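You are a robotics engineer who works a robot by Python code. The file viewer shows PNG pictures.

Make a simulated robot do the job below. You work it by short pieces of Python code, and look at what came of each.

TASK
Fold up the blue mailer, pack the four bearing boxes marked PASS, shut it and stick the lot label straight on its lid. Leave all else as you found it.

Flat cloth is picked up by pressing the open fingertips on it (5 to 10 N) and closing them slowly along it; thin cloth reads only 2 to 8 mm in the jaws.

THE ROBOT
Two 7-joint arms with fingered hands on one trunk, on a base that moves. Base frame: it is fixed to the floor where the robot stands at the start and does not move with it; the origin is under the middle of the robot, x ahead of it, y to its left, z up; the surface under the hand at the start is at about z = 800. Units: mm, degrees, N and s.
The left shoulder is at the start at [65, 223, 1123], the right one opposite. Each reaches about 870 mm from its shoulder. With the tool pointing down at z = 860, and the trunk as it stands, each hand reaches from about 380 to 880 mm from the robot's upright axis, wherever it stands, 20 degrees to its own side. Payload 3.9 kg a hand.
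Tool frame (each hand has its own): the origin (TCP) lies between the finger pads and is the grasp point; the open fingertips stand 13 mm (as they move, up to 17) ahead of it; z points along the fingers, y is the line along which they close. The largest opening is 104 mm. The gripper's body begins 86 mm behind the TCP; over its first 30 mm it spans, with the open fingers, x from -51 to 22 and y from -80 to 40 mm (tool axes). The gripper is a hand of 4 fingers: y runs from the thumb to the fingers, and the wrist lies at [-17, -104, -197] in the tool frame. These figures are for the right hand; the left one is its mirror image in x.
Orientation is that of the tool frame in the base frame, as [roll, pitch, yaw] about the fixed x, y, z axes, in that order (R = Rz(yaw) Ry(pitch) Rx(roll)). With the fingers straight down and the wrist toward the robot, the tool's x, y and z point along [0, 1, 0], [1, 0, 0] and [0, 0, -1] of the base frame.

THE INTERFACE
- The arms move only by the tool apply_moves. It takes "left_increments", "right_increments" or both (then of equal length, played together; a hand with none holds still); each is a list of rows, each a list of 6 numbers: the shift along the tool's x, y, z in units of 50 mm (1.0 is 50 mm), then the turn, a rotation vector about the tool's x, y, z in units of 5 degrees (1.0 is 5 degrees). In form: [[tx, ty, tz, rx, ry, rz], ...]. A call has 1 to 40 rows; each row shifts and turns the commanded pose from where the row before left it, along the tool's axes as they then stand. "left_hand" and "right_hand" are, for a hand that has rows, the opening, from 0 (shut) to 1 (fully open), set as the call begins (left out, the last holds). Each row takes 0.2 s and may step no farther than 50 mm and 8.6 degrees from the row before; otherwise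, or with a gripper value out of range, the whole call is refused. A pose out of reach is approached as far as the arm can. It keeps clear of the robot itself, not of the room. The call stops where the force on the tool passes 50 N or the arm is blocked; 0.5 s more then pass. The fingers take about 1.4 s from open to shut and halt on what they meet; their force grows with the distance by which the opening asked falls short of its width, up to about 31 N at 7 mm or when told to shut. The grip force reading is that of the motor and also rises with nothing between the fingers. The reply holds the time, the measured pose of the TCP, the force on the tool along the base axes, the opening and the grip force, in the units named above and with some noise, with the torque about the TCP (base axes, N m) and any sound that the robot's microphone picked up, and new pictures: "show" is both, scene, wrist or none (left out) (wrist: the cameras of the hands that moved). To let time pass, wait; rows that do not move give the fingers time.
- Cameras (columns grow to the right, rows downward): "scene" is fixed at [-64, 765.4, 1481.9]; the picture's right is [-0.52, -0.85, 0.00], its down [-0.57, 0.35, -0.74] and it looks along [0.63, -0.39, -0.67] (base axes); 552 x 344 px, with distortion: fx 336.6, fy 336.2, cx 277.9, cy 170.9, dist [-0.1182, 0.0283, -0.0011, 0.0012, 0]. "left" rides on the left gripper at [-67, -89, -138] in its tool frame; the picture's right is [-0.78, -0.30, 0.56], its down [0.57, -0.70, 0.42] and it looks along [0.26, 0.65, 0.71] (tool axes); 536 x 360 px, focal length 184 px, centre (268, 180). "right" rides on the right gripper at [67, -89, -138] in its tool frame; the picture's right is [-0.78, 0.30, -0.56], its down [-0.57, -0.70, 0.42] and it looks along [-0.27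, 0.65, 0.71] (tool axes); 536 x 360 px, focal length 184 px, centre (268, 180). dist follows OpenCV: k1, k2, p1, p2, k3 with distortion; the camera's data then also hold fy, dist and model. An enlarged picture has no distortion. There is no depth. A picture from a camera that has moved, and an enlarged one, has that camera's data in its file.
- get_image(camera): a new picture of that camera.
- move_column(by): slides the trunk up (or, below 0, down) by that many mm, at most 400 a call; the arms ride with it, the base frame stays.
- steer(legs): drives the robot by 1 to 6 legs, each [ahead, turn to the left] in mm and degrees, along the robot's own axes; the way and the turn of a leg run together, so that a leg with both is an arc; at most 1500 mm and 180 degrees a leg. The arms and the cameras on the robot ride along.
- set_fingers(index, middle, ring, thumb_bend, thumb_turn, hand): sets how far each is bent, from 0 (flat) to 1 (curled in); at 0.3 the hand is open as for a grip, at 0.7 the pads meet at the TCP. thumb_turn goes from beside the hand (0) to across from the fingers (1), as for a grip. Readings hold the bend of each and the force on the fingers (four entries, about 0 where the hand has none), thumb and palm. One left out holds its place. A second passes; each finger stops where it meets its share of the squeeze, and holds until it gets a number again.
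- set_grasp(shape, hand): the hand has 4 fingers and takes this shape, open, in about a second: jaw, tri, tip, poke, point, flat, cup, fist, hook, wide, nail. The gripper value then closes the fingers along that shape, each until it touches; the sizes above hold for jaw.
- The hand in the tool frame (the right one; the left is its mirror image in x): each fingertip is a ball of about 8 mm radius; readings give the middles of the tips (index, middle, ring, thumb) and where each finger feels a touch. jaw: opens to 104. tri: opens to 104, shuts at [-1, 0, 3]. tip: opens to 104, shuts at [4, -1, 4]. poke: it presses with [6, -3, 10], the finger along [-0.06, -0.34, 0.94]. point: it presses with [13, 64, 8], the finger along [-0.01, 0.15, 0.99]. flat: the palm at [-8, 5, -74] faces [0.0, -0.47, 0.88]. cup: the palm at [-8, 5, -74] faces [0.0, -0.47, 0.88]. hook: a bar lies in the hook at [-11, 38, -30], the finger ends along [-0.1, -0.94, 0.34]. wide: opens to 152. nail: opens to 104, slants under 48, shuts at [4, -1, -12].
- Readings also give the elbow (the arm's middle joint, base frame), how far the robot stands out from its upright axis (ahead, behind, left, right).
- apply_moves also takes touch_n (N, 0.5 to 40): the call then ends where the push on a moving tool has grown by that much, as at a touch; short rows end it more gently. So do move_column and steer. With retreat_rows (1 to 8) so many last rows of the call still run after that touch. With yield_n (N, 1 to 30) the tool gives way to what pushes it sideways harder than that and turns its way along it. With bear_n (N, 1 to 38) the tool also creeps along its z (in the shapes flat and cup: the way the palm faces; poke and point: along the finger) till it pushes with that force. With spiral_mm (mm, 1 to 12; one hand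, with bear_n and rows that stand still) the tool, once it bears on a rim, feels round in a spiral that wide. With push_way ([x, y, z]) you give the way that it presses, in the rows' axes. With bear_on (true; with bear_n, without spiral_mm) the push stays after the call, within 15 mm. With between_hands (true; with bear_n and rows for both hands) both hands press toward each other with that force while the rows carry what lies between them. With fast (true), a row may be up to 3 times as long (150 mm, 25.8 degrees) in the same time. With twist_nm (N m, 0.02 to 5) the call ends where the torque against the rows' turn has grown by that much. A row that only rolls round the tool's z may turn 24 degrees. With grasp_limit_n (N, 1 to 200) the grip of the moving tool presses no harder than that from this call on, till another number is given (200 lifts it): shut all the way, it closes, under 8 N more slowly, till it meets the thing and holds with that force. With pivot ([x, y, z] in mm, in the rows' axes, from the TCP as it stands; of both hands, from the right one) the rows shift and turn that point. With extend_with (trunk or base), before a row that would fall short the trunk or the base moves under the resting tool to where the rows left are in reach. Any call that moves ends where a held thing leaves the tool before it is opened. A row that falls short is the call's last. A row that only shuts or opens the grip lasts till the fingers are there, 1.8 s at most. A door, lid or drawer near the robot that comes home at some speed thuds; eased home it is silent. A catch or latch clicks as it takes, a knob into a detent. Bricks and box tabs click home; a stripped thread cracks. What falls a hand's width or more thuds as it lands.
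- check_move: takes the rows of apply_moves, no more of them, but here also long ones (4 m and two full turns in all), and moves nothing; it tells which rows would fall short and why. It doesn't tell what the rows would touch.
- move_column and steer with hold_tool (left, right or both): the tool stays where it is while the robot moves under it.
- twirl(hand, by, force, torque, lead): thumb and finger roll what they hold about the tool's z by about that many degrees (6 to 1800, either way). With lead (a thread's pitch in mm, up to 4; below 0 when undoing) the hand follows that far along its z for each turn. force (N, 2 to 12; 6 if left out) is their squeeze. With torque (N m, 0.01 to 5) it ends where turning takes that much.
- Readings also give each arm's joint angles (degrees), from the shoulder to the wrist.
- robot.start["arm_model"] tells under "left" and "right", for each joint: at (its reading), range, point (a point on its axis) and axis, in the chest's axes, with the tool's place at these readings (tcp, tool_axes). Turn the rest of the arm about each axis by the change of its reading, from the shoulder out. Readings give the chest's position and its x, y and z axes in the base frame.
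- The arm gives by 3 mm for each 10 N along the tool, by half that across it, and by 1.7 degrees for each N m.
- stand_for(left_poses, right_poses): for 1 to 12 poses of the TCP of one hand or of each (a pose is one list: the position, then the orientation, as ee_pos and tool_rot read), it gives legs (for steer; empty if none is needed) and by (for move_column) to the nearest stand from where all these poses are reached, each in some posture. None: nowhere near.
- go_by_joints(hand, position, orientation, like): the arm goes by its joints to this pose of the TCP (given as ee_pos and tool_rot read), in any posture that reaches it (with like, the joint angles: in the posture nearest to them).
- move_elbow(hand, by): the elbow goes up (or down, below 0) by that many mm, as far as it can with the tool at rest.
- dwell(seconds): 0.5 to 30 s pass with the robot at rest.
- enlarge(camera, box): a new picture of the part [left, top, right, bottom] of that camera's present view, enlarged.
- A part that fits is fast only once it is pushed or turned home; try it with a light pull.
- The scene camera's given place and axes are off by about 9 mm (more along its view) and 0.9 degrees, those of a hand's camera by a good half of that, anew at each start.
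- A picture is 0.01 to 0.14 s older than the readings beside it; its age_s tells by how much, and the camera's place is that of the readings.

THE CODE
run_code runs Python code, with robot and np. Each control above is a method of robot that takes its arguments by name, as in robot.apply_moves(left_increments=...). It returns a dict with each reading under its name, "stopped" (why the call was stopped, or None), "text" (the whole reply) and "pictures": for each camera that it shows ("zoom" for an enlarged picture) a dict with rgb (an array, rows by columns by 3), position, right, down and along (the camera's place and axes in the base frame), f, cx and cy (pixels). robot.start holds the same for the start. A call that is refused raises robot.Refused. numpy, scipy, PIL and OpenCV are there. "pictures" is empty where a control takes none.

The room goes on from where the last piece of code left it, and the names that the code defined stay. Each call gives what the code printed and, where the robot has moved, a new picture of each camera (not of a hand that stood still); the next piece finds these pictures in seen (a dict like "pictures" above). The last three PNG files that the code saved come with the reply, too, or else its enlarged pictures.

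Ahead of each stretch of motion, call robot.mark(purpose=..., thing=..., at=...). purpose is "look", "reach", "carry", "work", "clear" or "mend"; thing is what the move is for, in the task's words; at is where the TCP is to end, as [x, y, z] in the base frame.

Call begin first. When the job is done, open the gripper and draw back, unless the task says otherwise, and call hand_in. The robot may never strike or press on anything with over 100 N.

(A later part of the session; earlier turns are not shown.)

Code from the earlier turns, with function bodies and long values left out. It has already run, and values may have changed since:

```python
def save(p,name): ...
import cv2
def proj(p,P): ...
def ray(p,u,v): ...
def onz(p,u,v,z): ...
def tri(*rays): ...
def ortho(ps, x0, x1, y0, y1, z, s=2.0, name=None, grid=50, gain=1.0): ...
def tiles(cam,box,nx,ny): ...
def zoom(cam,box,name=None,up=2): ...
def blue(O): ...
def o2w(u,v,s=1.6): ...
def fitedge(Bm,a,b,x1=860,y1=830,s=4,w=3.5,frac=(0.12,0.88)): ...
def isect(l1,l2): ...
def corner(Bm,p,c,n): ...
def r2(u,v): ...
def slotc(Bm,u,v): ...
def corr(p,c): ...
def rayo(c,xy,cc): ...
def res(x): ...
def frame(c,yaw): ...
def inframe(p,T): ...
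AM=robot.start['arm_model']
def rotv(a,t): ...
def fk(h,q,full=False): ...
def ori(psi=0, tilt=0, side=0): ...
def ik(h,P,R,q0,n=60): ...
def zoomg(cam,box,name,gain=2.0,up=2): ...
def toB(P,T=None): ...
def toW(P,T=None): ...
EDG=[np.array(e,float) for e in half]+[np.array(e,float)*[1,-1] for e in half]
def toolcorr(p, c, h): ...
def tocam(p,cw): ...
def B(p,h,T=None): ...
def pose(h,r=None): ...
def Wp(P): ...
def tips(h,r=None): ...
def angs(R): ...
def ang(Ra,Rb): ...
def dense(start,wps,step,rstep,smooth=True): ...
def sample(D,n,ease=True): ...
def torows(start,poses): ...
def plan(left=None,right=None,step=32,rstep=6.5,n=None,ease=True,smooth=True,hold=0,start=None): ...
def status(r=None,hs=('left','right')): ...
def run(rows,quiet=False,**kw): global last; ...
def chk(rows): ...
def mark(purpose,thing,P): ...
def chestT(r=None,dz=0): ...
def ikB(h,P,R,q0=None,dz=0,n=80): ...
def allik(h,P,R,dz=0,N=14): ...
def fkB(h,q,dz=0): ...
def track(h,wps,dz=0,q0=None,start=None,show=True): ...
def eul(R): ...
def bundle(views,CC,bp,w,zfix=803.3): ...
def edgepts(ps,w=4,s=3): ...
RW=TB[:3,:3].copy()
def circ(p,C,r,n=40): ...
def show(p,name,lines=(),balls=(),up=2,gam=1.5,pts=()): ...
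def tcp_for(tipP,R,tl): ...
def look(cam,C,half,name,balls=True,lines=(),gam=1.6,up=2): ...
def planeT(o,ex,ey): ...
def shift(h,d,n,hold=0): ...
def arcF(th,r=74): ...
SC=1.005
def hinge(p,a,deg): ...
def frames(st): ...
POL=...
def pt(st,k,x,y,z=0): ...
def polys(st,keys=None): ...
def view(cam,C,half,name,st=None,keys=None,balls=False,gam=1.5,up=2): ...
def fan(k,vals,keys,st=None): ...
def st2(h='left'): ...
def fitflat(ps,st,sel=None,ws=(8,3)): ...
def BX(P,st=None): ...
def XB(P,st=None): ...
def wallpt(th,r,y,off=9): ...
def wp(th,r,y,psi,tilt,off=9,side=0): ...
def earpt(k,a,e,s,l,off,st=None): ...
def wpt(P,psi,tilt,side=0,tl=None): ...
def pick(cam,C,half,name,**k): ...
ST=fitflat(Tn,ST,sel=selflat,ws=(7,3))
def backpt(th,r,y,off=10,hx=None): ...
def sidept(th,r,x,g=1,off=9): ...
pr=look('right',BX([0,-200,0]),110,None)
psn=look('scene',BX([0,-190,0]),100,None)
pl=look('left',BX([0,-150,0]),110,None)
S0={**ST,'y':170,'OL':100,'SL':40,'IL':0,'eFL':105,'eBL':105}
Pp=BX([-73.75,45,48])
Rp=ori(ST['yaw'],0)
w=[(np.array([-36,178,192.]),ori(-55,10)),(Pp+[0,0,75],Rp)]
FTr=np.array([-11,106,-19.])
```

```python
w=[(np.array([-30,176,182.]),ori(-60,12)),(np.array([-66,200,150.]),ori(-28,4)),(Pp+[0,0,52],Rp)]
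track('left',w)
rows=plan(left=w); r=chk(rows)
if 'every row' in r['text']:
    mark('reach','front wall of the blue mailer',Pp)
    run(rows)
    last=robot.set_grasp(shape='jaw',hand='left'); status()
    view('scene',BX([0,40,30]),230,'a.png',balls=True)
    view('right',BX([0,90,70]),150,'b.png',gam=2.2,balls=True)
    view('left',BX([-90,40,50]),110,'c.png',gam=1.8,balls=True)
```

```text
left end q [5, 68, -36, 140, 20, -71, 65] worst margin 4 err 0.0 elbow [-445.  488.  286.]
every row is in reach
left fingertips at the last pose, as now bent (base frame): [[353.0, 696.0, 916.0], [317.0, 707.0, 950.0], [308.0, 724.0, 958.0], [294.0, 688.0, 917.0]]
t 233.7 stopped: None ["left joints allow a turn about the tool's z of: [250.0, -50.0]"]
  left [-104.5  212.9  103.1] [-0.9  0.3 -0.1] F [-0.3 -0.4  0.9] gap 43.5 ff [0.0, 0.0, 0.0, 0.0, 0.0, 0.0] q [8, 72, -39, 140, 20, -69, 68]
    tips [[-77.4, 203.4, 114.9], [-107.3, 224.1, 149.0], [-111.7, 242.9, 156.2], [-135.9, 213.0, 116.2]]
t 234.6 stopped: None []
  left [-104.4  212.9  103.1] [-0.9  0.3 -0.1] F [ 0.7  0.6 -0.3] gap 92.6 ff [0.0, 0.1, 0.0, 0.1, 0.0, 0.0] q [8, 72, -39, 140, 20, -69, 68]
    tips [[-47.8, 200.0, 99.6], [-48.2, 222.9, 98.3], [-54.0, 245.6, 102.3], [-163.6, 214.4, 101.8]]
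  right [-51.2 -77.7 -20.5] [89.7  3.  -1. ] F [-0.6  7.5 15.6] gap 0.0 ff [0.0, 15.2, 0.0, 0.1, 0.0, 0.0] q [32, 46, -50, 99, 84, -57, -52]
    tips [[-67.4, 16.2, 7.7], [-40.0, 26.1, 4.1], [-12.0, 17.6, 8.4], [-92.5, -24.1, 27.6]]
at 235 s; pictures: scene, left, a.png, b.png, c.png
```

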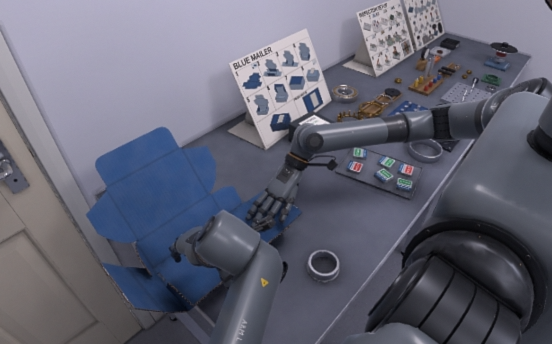

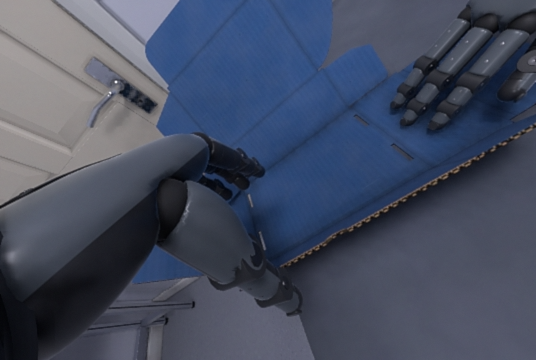

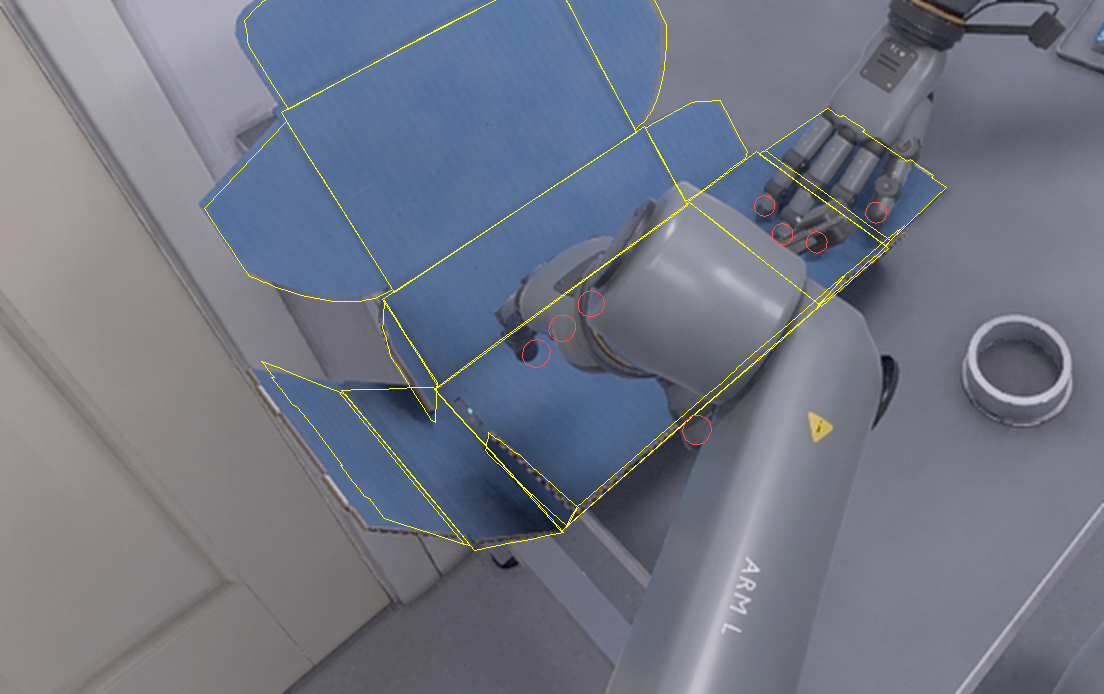

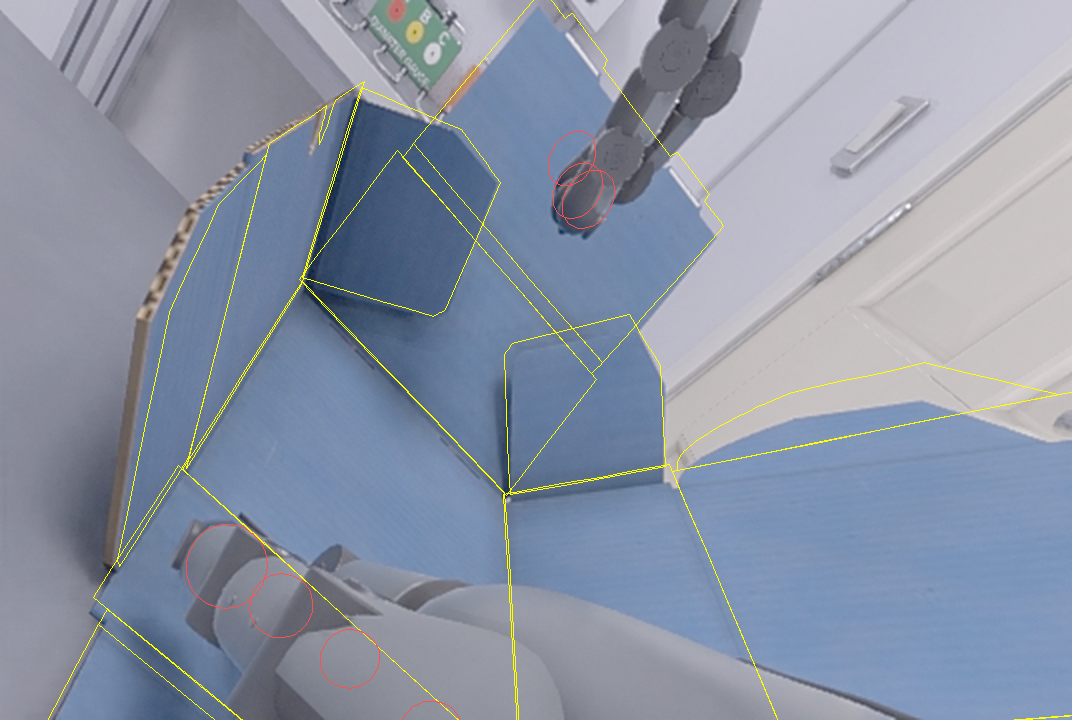

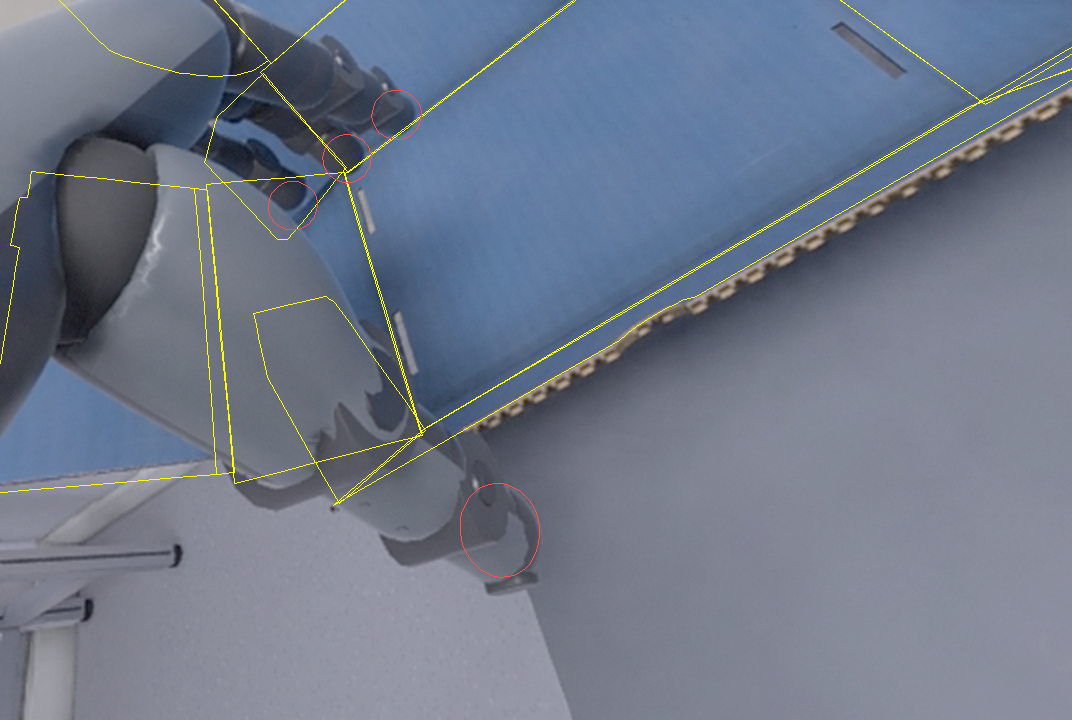

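```python
ST.update(OL=50,SL=11)
run(plan(left=[(Pp,Rp)],step=25),left_hand=0.92)
mark('work','front wall of the blue mailer',Pp)
run({'left_increments':[[0.]*6]*2},left_hand=0.0,grasp_limit_n=24); st2('left')
ST['F']=90
view('scene',BX([0,0,30]),230,'a.png',balls=True)
view('right',BX([-20,0,50]),130,'b.png',gam=2.2,balls=True)
view('left',BX([-70,-20,40]),110,'c.png',gam=1.8,balls=True)
```

```text
t 236.2 stopped: None ["left joints allow a turn about the tool's z of: [250.0, -60.0]"]
  left [-103.3  215.4   46. ] [-1.  -0.   0.1] F [0.5 0.3 0.5] gap 95.8 ff [0.1, 0.0, 0.1, 0.0, 0.0, 0.1] q [6, 68, -45, 133, 12, -64, 69]
    tips [[-51.2, 202.4, 41.3], [-47.4, 225.6, 41.6], [-47.9, 247.8, 45.7], [-160.2, 215.9, 44.1]]
t 241.9 stopped: None ["left joints allow a turn about the tool's z of: [250.0, -60.0]"]
  left [-103.6  215.4   46.3] [-1.   0.1  0.1] F [-0.4 -0.1  0.9] gap 11.9 ff [0.0, 0.0, 0.1, 0.1, 0.7, 0.0] q [6, 68, -45, 133, 12, -64, 69]
    tips [[-79.9, 205.9, 41.2], [-99.7, 225.9, 41.5], [-98.1, 245.7, 46.0], [-119.7, 215.9, 42.5]]
  touch [None, None, None, [-112.2, 216.4, 44.9]] meanF [0.01 0.07 0.02] tipsT [[-9.1, 23.9, 5.1], [10.6, 3.7, 4.8], [30.4, 5.0, 0.3], [0.2, -16.1, 3.7]] [0.57, 0.71, 0.71, 0.66, 1.0]
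at 242 s; pictures: scene, left, a.png, b.png, c.png
```

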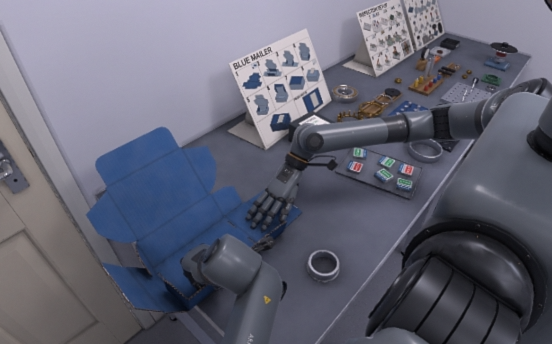

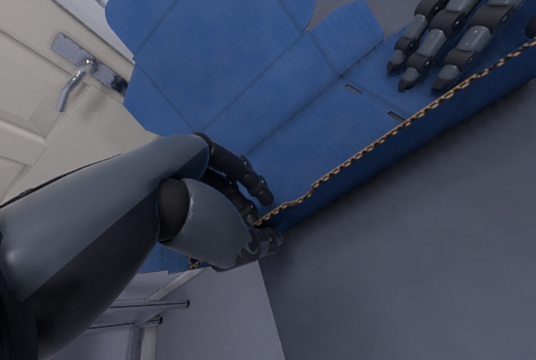

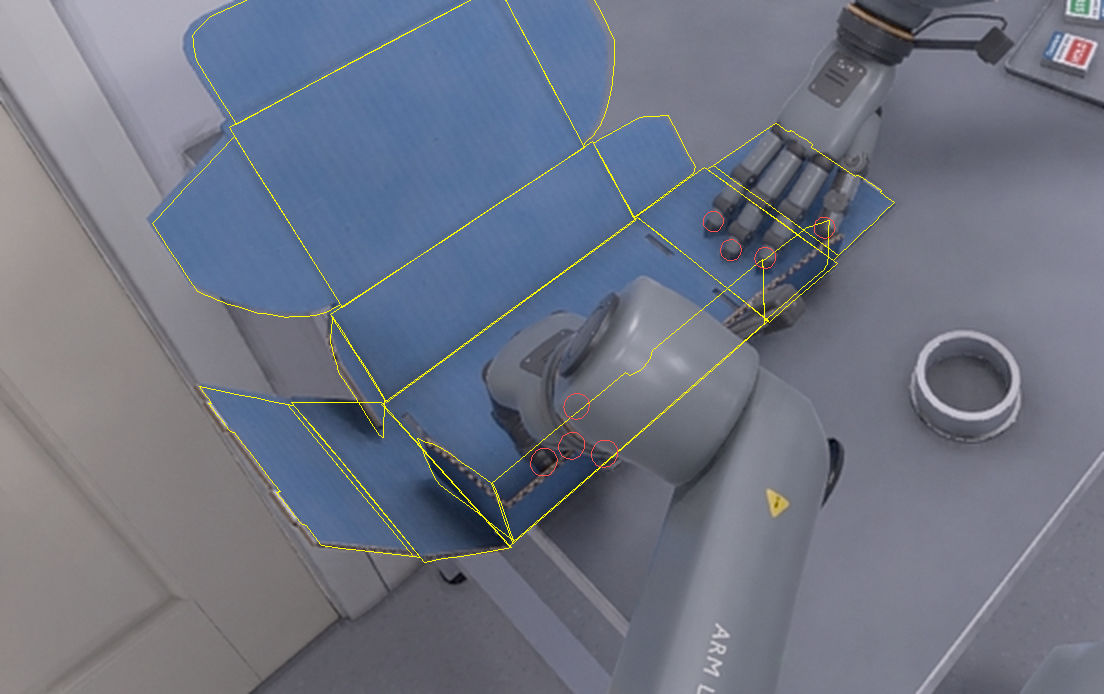

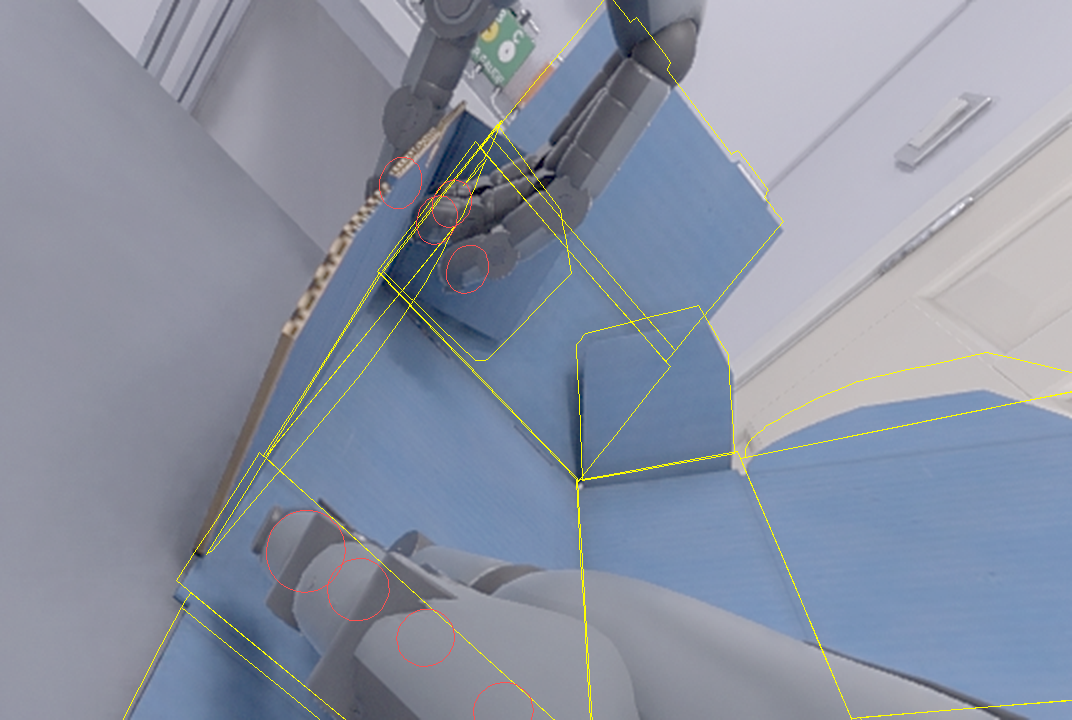

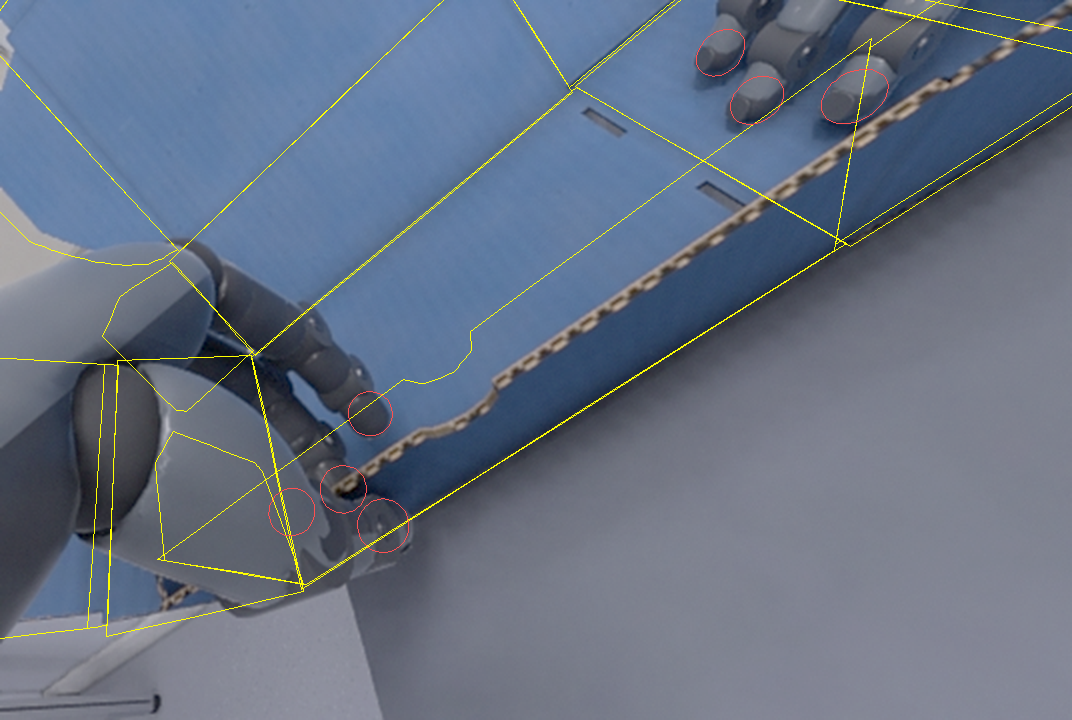

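```python
run({'left_increments':[[0.]*6]*3},left_hand=0.0,grasp_limit_n=200); st2('left')
print(last['text'])
view('left',BX([-70,-20,40]),110,'c.png',gam=1.8,balls=True)
```

```text
t 243.1 stopped: None ["left joints allow a turn about the tool's z of: [250.0, -60.0]"]
  left [-102.8  215.2   45.6] [-1.   0.1  0.1] F [-0.4  0.5 -0.6] gap 3.2 ff [2.8, 4.6, 0.3, 0.1, 7.9, 0.0] q [6, 67, -45, 133, 12, -64, 69]
    tips [[-98.6, 208.7, 43.1], [-98.9, 225.8, 40.8], [-97.3, 245.5, 45.3], [-114.7, 215.1, 43.2]]
  touch [[-105.2, 207.9, 41.4], [-105.1, 227.0, 40.9], [-104.4, 245.3, 43.5], [-108.4, 215.1, 44.1]] meanF [-0.28 -0.05  0.04] tipsT [[-6.5, 4.3, 2.5], [10.6, 3.7, 4.8], [30.4, 5.0, 0.3], [-0.3, -11.9, 2.3]] [0.71, 0.71, 0.71, 0.66, 1.0]
time: 243.1
left_ee_pos: [324.1, 699.9, 849.0]
left_tool_rot: [179.9, -0.1, 107.1]
left_wrist_force: [-0.5, 0.4, -0.6]
left_mean force: [-0.25, -0.13, 0.04]
left_torque: [0.02, -0.02, -0.04]
left_finger_gap: 3.2
left_grip_force: 13.4
left_shape: jaw
left_bend: [0.71, 0.71, 0.71, 0.66, 1.0]
left_finger forces: [2.8, 4.6, 0.3, 0.1, 7.9, 0.0]
left_fingertips: [[-6.5, 4.3, 2.5], [10.6, 3.7, 4.8], [30.4, 5.0, 0.3], [-0.3, -11.9, 2.3]]
left_touch: [[-7.4, -2.3, 4.1], [11.7, -2.5, 4.7], [30.0, -2.1, 2.1], [-0.2, -5.6, 1.5]]
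left_joint angles: [5.9, 67.3, -45.0, 133.2, 12.0, -63.7, 68.9]
left_elbow: [-83.7, 850.3, 1086.3]
right_ee_pos: [464.4, 437.3, 782.7]
right_tool_rot: [177.1, 0.9, -162.1]
right_wrist_force: [-2.6, 6.3, 15.5]
right_mean force: [-2.38, 6.81, 15.07]
right_torque: [1.41, 0.28, 0.08]
right_finger_gap: 0.0
right_grip_force: 0.2
right_shape: flat
right_bend: [0.0, 0.0, 0.0, 0.7, 0.02]
right_finger forces: [0.1, 15.2, 0.1, 0.1, 0.0, 0.1]
right_fingertips: [[16.2, 95.2, -23.6], [-10.8, 104.7, -19.0], [-39.2, 96.9, -23.2], [40.7, 55.8, -46.0]]
right_touch: [-, [-10.9, 105.4, -14.9], -, -]
right_joint angles: [32.4, 45.8, -50.0, 98.7, 83.8, -56.6, -51.5]
right_elbow: [310.1, 53.5, 1046.1]
left joints allow a turn about the tool's z of: [250.0, -60.0]
trunk travel left (down, up): [-666.0, 274.0]
robot x, y, heading: [-40.2, 358.4, 18.1]
stands out: [567.0, 240.0, 556.0, 475.0]
chest position: [-43.0, 358.6, 1212.3]
chest axes: [[0.9499, 0.3124, 0.0016], [-0.3124, 0.9499, -0.0011], [-0.0018, 0.0005, 1.0]]
at 243 s; pictures: scene, left, c.png
```

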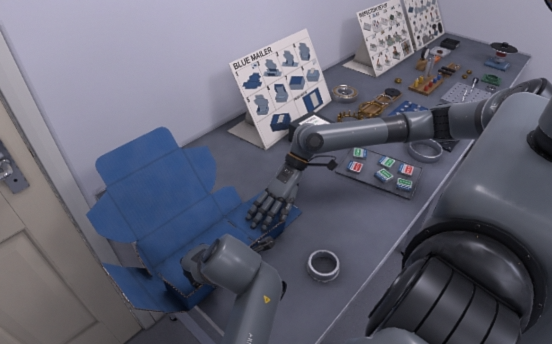

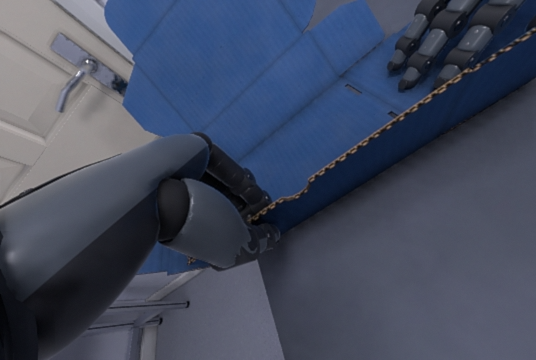

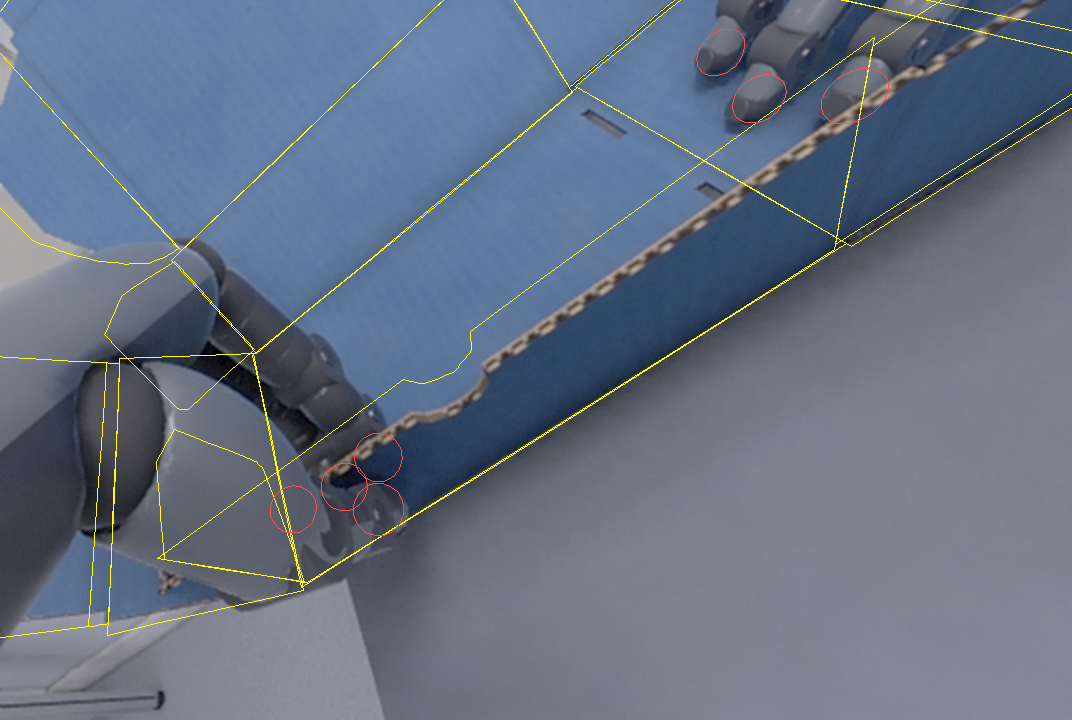

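```python
mark('work','front wall of the blue mailer',pose('left')[0]+[4.5,0,0])
run(shift('left',[4.5,0,0],2,hold=4),left_hand=0.0,bear_n=9,bear_on=True); st2('left')
print(last['left_grip_force'])
p=view('left',BX([-70,-40,40]),110,'c.png',gam=1.8,balls=True)
show(p,'c.png',lines=fan('F',[84,87,90],['F','eFR'])+polys(ST,['base']),gam=1.8)
```

```text
t 244.6 stopped: None ["left joints allow a turn about the tool's z of: [250.0, -60.0]"]
  left [-99.9 213.2  46.5] [-1.3  0.3  0.1] F [-1.1  0.7  8.6] gap 0.1 ff [15.3, 9.4, 3.8, 0.0, 28.9, 0.0] q [6, 67, -45, 132, 12, -63, 68]
    tips [[-98.2, 205.3, 43.6], [-96.5, 223.9, 43.5], [-96.1, 243.1, 46.9], [-110.9, 213.0, 44.1]]
  touch [[-103.0, 206.7, 43.6], [-102.6, 224.6, 43.1], [-102.0, 243.1, 45.3], [-106.5, 213.5, 44.2]] meanF [-1.81  0.4  10.21] tipsT [[-7.9, 1.9, 2.9], [10.8, 3.1, 3.0], [30.0, 3.1, -0.4], [-0.5, -11.0, 2.3]] [0.72, 0.71, 0.71, 0.67, 1.0]
31.1
at 245 s; pictures: scene, left, c.png
```

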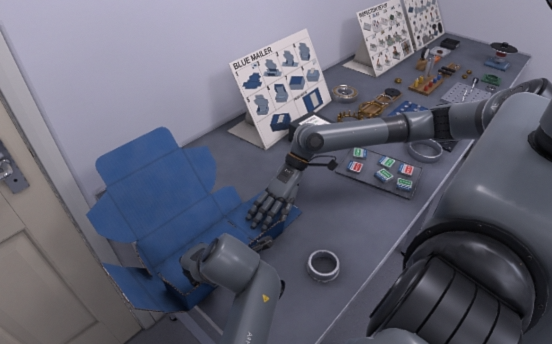

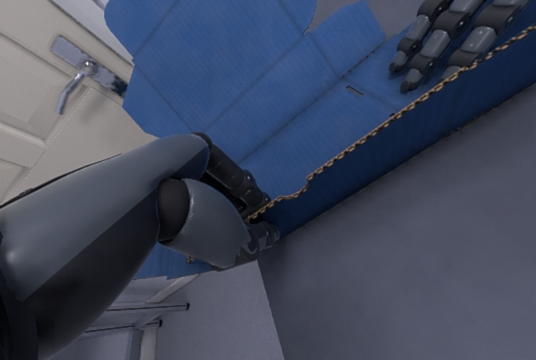

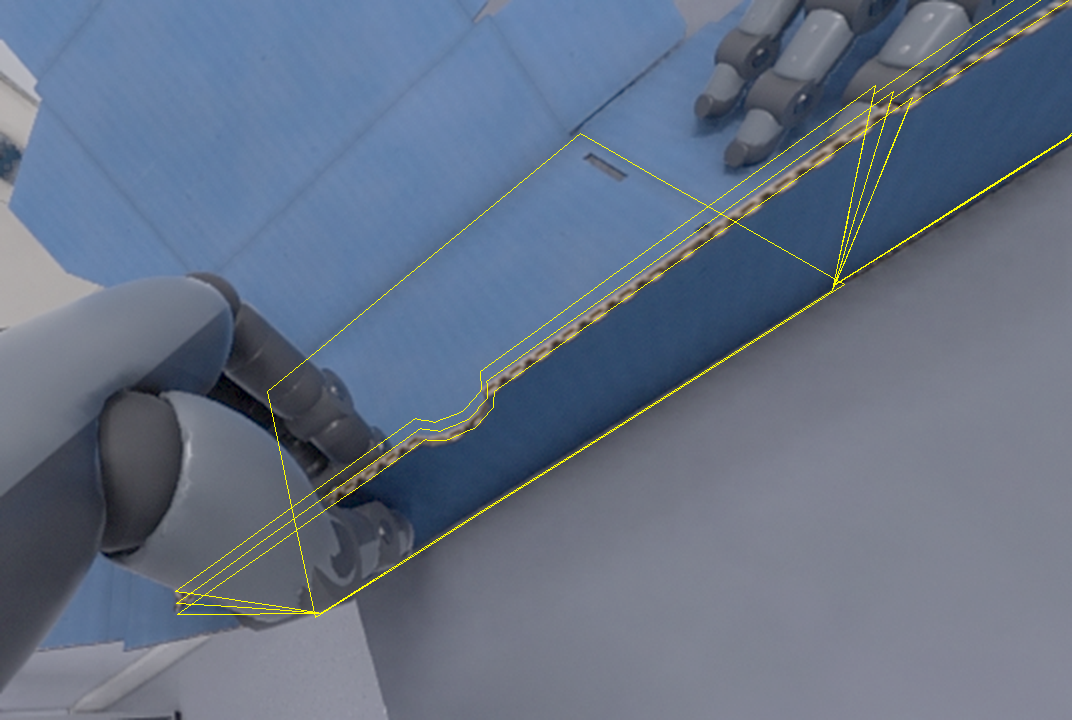

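```python
ST['F']=85.5
Pr,Rr=pose('right'); C=Pr+Rr@np.array([-5,65,-42.])
def fing(tip,base,n=11): return np.linspace(tip,base,n)
d=np.array([0,.88,.47])
FT={'i':np.array([16.2,95.2,-23.6]),'m':np.array([-11,105,-19.]),'r':np.array([-39.2,96.9,-23.2]),'t':np.array([40.7,55.8,-46.])}
ps=look('scene',C,65,None); pl=look('left',C,65,None)
balls=[]
for k,sp in(('i',.08),('m',0),('r',-.08)):
    u=d+[sp,0,0];u/=np.linalg.norm(u)
    for a in(0,20,45,90): balls.append((Pr+Rr@(FT[k]-a*u),8))
show(ps,'a.png',balls=balls,gam=1.8);show(pl,'b.png',balls=balls,gam=1.8)
```

```text
at 245 s; pictures: a.png, b.png
```

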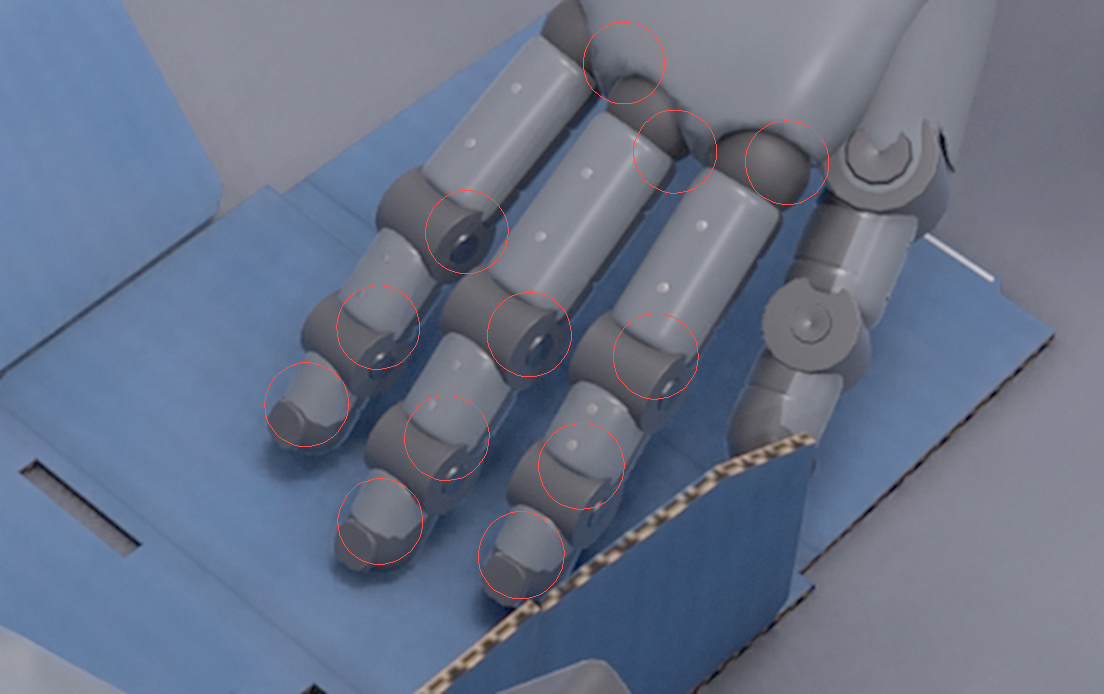

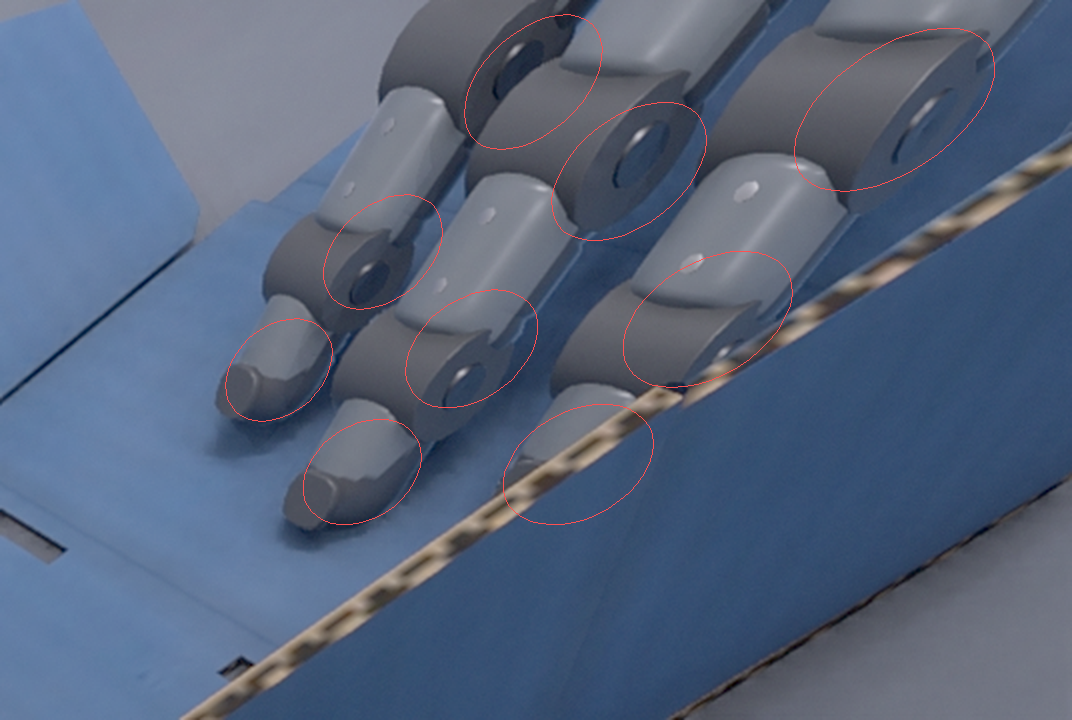

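```python
obs={'r_tip':((308,408),(275,378)),'r_dip':((352,343),(338,275)),'r_pip':((435,226),(475,55)),'m_tip':((380,527),(355,482)),'m_dip':((422,453),(415,372)),'m_pip':((505,327),(575,145)),'i_dip':((565,490),(660,350)),'i_pip':((635,370),(840,120))}
for k,(a,b) in obs.items():
    X,e=tri(ray(ps,a[0]/2,a[1]/2),ray(pl,b[0]/2,b[1]/2)); print(k,np.round(Rr.T@(X-Pr),1),np.round(e,1))
# MCP from the scene ray at assumed tool x
for k,uv,x in(('r',(580,25),-33),('m',(648,113),-11),('i',(765,172),11),('r_pip',(435,226),-36),('m_pip',(505,327),-11),('i_pip',(635,370),13),('r_dip',(352,343),-38),('m_dip',(422,453),-11),('i_dip',(565,490),15),('r_tip',(308,408),-39.2),('m_tip',(380,527),-11),('i_tip',(525,560),16.2)):
    o,dd=ray(ps,uv[0]/2,uv[1]/2); o=Rr.T@(o-Pr);dd=Rr.T@dd; print(k,np.round(o+dd*(x-o[0])/dd[0],1))
print(dd)
```

```text
r_tip [-39.3  96.9 -21.9] [0.3 0.3]
r_dip [-36.5  87.9 -35.6] [0.3 0.3]
r_pip [-32.2  70.8 -58.2] [0.6 0.6]
m_tip [-11.  105.5 -17.7] [0.3 0.3]
m_dip [ -9.7  96.8 -32.7] [0.9 0.9]
m_pip [ -8.6  76.5 -52.7] [1.1 1.1]
i_dip [ 17.3  86.1 -35.8] [0.8 0.8]
i_pip [ 15.1  65.7 -51.1] [0.9 0.9]
r [-33.   30.2 -83.2]
m [-11.   34.5 -77.9]
i [ 11.   25.2 -71.2]
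r_pip [-36.   65.9 -51.9]
m_pip [-11.   72.3 -47.5]
i_pip [ 13.   62.  -46.1]
r_dip [-38.   86.  -33.1]
m_dip [-11.   94.1 -29.5]
i_dip [ 15.   82.4 -30.5]
r_tip [-39.2  96.6 -22. ]
m_tip [-11.  105.1 -17.5]
i_tip [ 16.2  94.1 -21.3]
[-0.43245548 -0.4819534   0.76203883]
at 245 s; pictures: none, as the robot has not moved
```

```python
CAP={'i':((16.2,95.2,-23),(12,26,-76),8,9.5),'m':((-11,105.5,-18.5),(-11,34,-79),8,9.5),'r':((-39.2,96.9,-22.5),(-32,31,-83),8,9.5),'t':((40.7,55.8,-46),(35,0,-82),9,12)}
TI,TM,TR,TT=[np.array(CAP[k][0],float) for k in 'imrt']
def hballs(P,R,cap=None,n=24):
    C=[];r=[];nm=[]
    for k,(a,b,r0,r1) in (cap or CAP).items():
        C.append(np.linspace(a,b,n));r.append(np.linspace(r0,r1,n));nm+=[k+str(i) for i in range(n)]
    return P+np.concatenate(C)@R.T,np.concatenate(r),nm
def pdist(C,st,k,T=None):
    # distance of points to panel k (mid-plane polygon), closest point in blank coords
    T=(T or frames(st))[k]; Ti=np.linalg.inv(T); Q=(np.c_[C,np.ones(len(C))]@Ti.T)[:,:3]; Q[:,2]+=0.75
    pg=np.array(POL[k],float); A=pg;Bq=np.roll(pg,-1,0); D=Bq-A
    t=np.clip(((Q[:,None,:2]-A)*D).sum(-1)/(D*D).sum(-1),0,1); cp=A+t[...,None]*D; dd=np.linalg.norm(Q[:,None,:2]-cp,axis=-1); j=dd.argmin(1); cp=cp[np.arange(len(Q)),j]; d2=dd.min(1)
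    ins=np.array([cv2.pointPolygonTest(pg.astype(np.float32),(float(x),float(y)),False)>=0 for x,y in Q[:,:2]])
    d2[ins]=0;cp[ins]=Q[ins,:2]
    return np.hypot(d2,Q[:,2])*SC-0.75,cp
def clear(P,R,st,keys,cap=None):
    C,r,nm=hballs(P,R,cap);T=frames(st);out={}
    for k in keys:
        d,cp=pdist(C,st,k,T);i=(d-r).argmin();out[k]=(round(float(d[i]-r[i]),1),nm[i],np.round(cp[i]).astype(int).tolist())
    return out
def simear(k,wps,start,st,others=(),cap=None,every=3,step=5):
    st=dict(st);D=dense(start,wps,step,1.5);n=int(np.ceil(D[0]));mn={o:(99,) for o in others}
    for i,(P,R) in enumerate(sample(D,n,False)):
        c=None
        while st[k]<150:
            cc=clear(P,R,st,[k],cap)[k]
            if cc[0]>=0: break
            c=cc;st[k]+=1
        for o,v in clear(P,R,st,others,cap).items():
            if v[0]<mn[o][0]: mn[o]=v+(i,)
        if c and i%every==0 or i==n-1: print(i,k,st[k],c,np.round(XB(P+R@TM)))
    print(mn);return st
Rf=ori(90,3)
def ept(k,a,e,s,l,tl,R,off=8.8): return (tcp_for(earpt(k,a,e,s,l,off),R,tl),R)
a=85.5
w1=[(tcp_for(BX([-20,-175,22]),Rf,TM),Rf),(tcp_for(BX([-45,-200,26]),Rf,TM),Rf),(tcp_for(BX([-105,-200,28]),Rf,TM),Rf),ept('eFR',a,-5,32,56,TR,Rf)]
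w2=[ept('eFR',a,e,32,l,TR,Rf) for e,l in((15,56),(35,58),(55,60))]+[ept('eFR',a,85,28,52,TM,Rf),ept('eFR',a,112,32,50,TI,Rf),ept('eFR',a,125,32,54,TI,Rf),ept('eFR',a,135,32,56,TI,Rf)]
s_=simear('eFR',w1+w2,pose('right'),ST,others=['F','Bk','eBR','base','OR'],every=2)
track('right',w1+w2)
```

```text
38 eFR 11 (-0.1, 'r0', [-105, -168]) [-103. -161.   28.]
40 eFR 21 (-0.5, 'r0', [-105, -169]) [ -93. -160.   29.]
42 eFR 31 (-0.3, 'r0', [-105, -169]) [ -83. -158.   29.]
44 eFR 40 (-0.5, 'r0', [-105, -171]) [ -74. -155.   30.]
46 eFR 50 (-0.1, 'r0', [-105, -171]) [ -65. -150.   31.]
48 eFR 58 (-1.0, 'r0', [-105, -173]) [ -57. -144.   31.]
50 eFR 66 (-0.5, 'r0', [-104, -178]) [ -48. -140.   31.]
52 eFR 72 (-0.5, 'r0', [-103, -181]) [ -39. -135.   31.]
54 eFR 80 (-0.1, 'm0', [-101, -160]) [ -30. -130.   31.]
56 eFR 87 (-0.6, 'm0', [-101, -165]) [ -23. -124.   31.]
58 eFR 94 (-0.6, 'm0', [-100, -172]) [ -15. -118.   31.]
60 eFR 100 (-1.0, 'm0', [-100, -179]) [  -8. -110.   31.]
62 eFR 105 (-0.4, 'm0', [-99, -181]) [  -2. -101.   31.]
64 eFR 111 (-0.6, 'i0', [-105, -162]) [  1. -92.  31.]
66 eFR 121 (-0.6, 'i0', [-105, -164]) [  1. -82.  31.]
68 eFR 130 (-0.9, 'i0', [-105, -167]) [ -1. -73.  31.]
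69 eFR 135 (-0.9, 'i0', [-105, -168]) [ -3. -68.  31.]
{'F': (15.3, 't0', [-128, -112], 69), 'Bk': (47.8, 'r0', [77, -100], 64), 'eBR': (47.1, 'r0', [76, -154], 0), 'base': (23.0, 'm0', [-3, -68], 69), 'OR': (-0.9, 'm0', [-8, -146], 0)}
right end q [38, 38, -53, 97, 79, -58, -42] worst margin 21 err 0.0 elbow [-289. -354.  241.]
at 245 s; pictures: none, as the robot has not moved
```

```python
rows=plan(right=w1,step=30); r=chk(rows)
if 'every row' in r['text']:
    mark('reach','front right ear of the blue mailer',w1[-1][0]); run(rows)
    print('left F',np.round(RW.T@np.array(last['left_wrist_force']),1))
    p=view('left',BX([-70,-110,40]),120,'a.png',gam=1.8,balls=True)
    p=view('right',BX([-60,-120,30]),110,'b.png',gam=1.8,balls=True)
```

```text
every row is in reach
right fingertips at the last pose, as now bent (base frame): [[322.0, 466.0, 822.0], [344.0, 485.0, 817.0], [373.0, 485.0, 821.0], [310.0, 421.0, 845.0]]
t 246.5 stopped: None ["right joints allow a turn about the tool's z of: [160.0, -230.0]"]
  right [-163.3 -102.    -3.7] [89.9 -0.1  0.7] F [ 0.3  0.1 -0.3] gap 0.0 ff [0.1, 0.1, 0.0, 0.0, 0.0, 0.0] q [20, 60, -50, 124, 75, -54, -39]
    tips [[-178.9, -6.7, 19.9], [-150.3, 0.7, 11.6], [-123.6, -5.2, 18.8], [-203.3, -46.0, 42.7]]
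left F [-1.1  1.3  9.1]
at 246 s; pictures: scene, right, a.png, b.png
```

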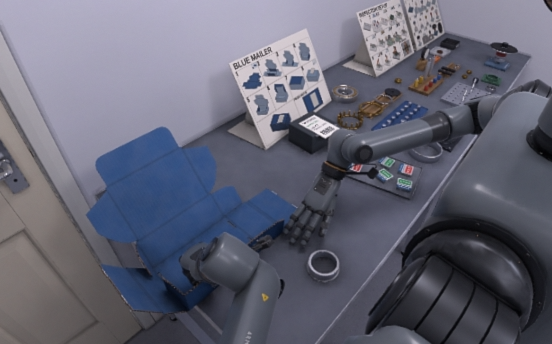

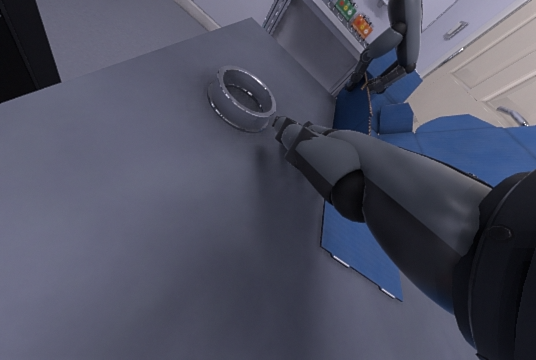

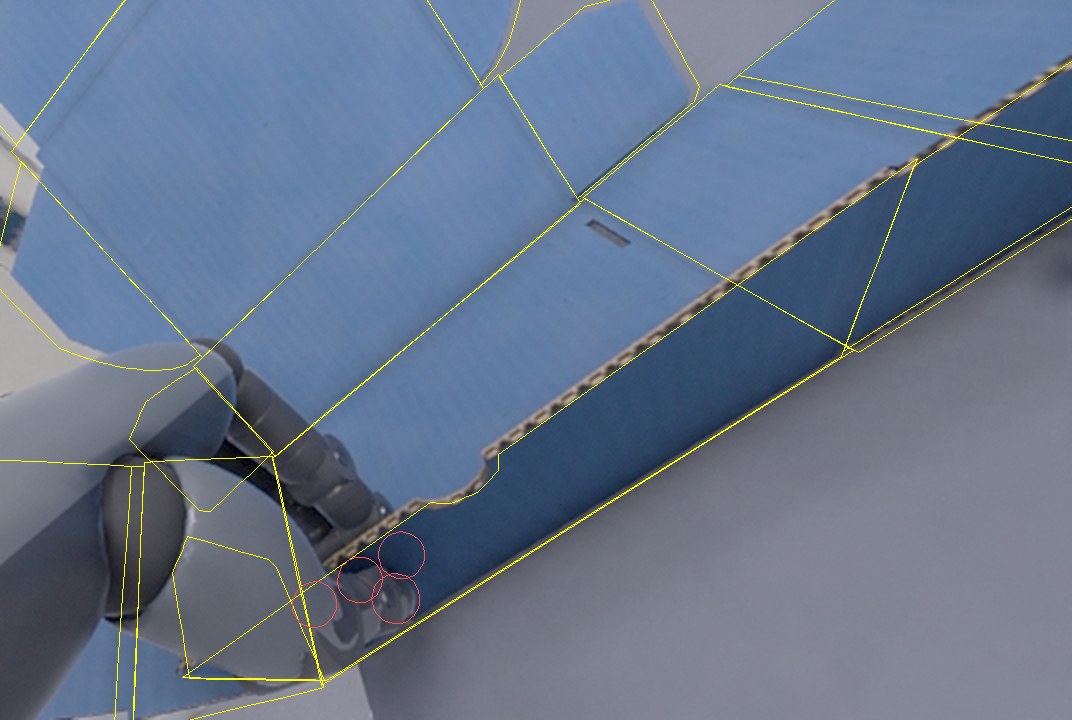

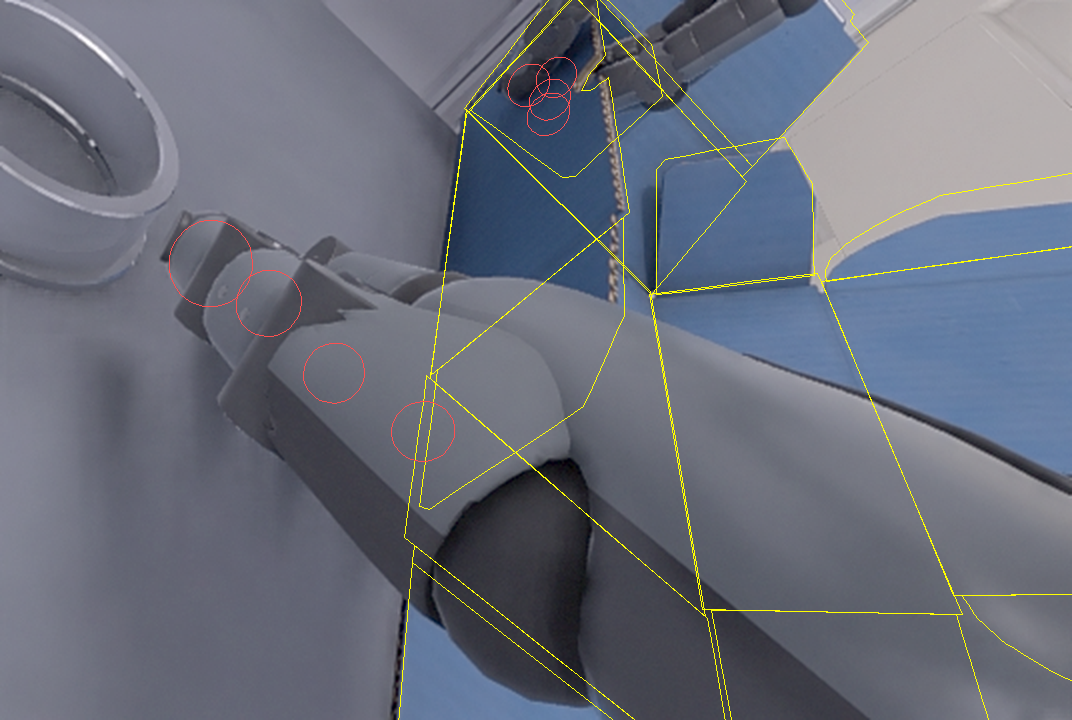

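```python
rows=plan(right=w2,step=18); r=chk(rows)
if 'every row' in r['text']:
    mark('work','front right ear of the blue mailer',w2[-1][0]); run(rows); st2('right')
    status(hs=['left'])
    S={**ST,'eFR':135}
    p=view('left',BX([-40,-90,40]),100,'a.png',st=S,gam=1.8,balls=True)
    p=view('scene',BX([0,-60,30]),170,'b.png',st=S,gam=1.6,balls=True)
```

```text
every row is in reach
right fingertips at the last pose, as now bent (base frame): [[403.0, 593.0, 837.0], [426.0, 610.0, 830.0], [455.0, 612.0, 837.0], [392.0, 548.0, 857.0]]
t 249.2 stopped: None ["right joints allow a turn about the tool's z of: [140.0, -150.0]"]
  right [-45.8  -4.9   5.8] [89.9  2.8  0.2] F [ 0.3 -0.2 -0.5] gap 95.9 ff [0.7, 0.0, 0.1, 0.0, 0.0, 0.0] q [39, 38, -53, 98, 79, -58, -41]
    tips [[-61.7, 89.1, 34.0], [-34.4, 99.9, 30.1], [-6.3, 90.7, 33.5], [-86.2, 48.7, 54.6]]
  touch [[-67.5, 97.1, 33.1], None, None, None] meanF None tipsT [[16.2, 95.2, -23.6], [-11.1, 105.9, -19.2], [-39.2, 96.9, -23.2], [40.7, 55.8, -46.0]] [0.01, 0.0, 0.0, 0.7, 0.02]
t 249.2 stopped: None ["right joints allow a turn about the tool's z of: [140.0, -150.0]"]
  left [-98.4 214.7  44.4] [-1.3  0.3  0.2] F [-1.5  1.5  8.9] gap 0.1 ff [15.7, 9.7, 2.9, 0.0, 28.7, 0.1] q [6, 67, -45, 132, 12, -63, 68]
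    tips [[-96.6, 206.8, 41.4], [-96.0, 225.7, 41.7], [-94.6, 244.6, 44.9], [-109.4, 214.5, 42.0]]
at 249 s; pictures: scene, right, a.png, b.png
```

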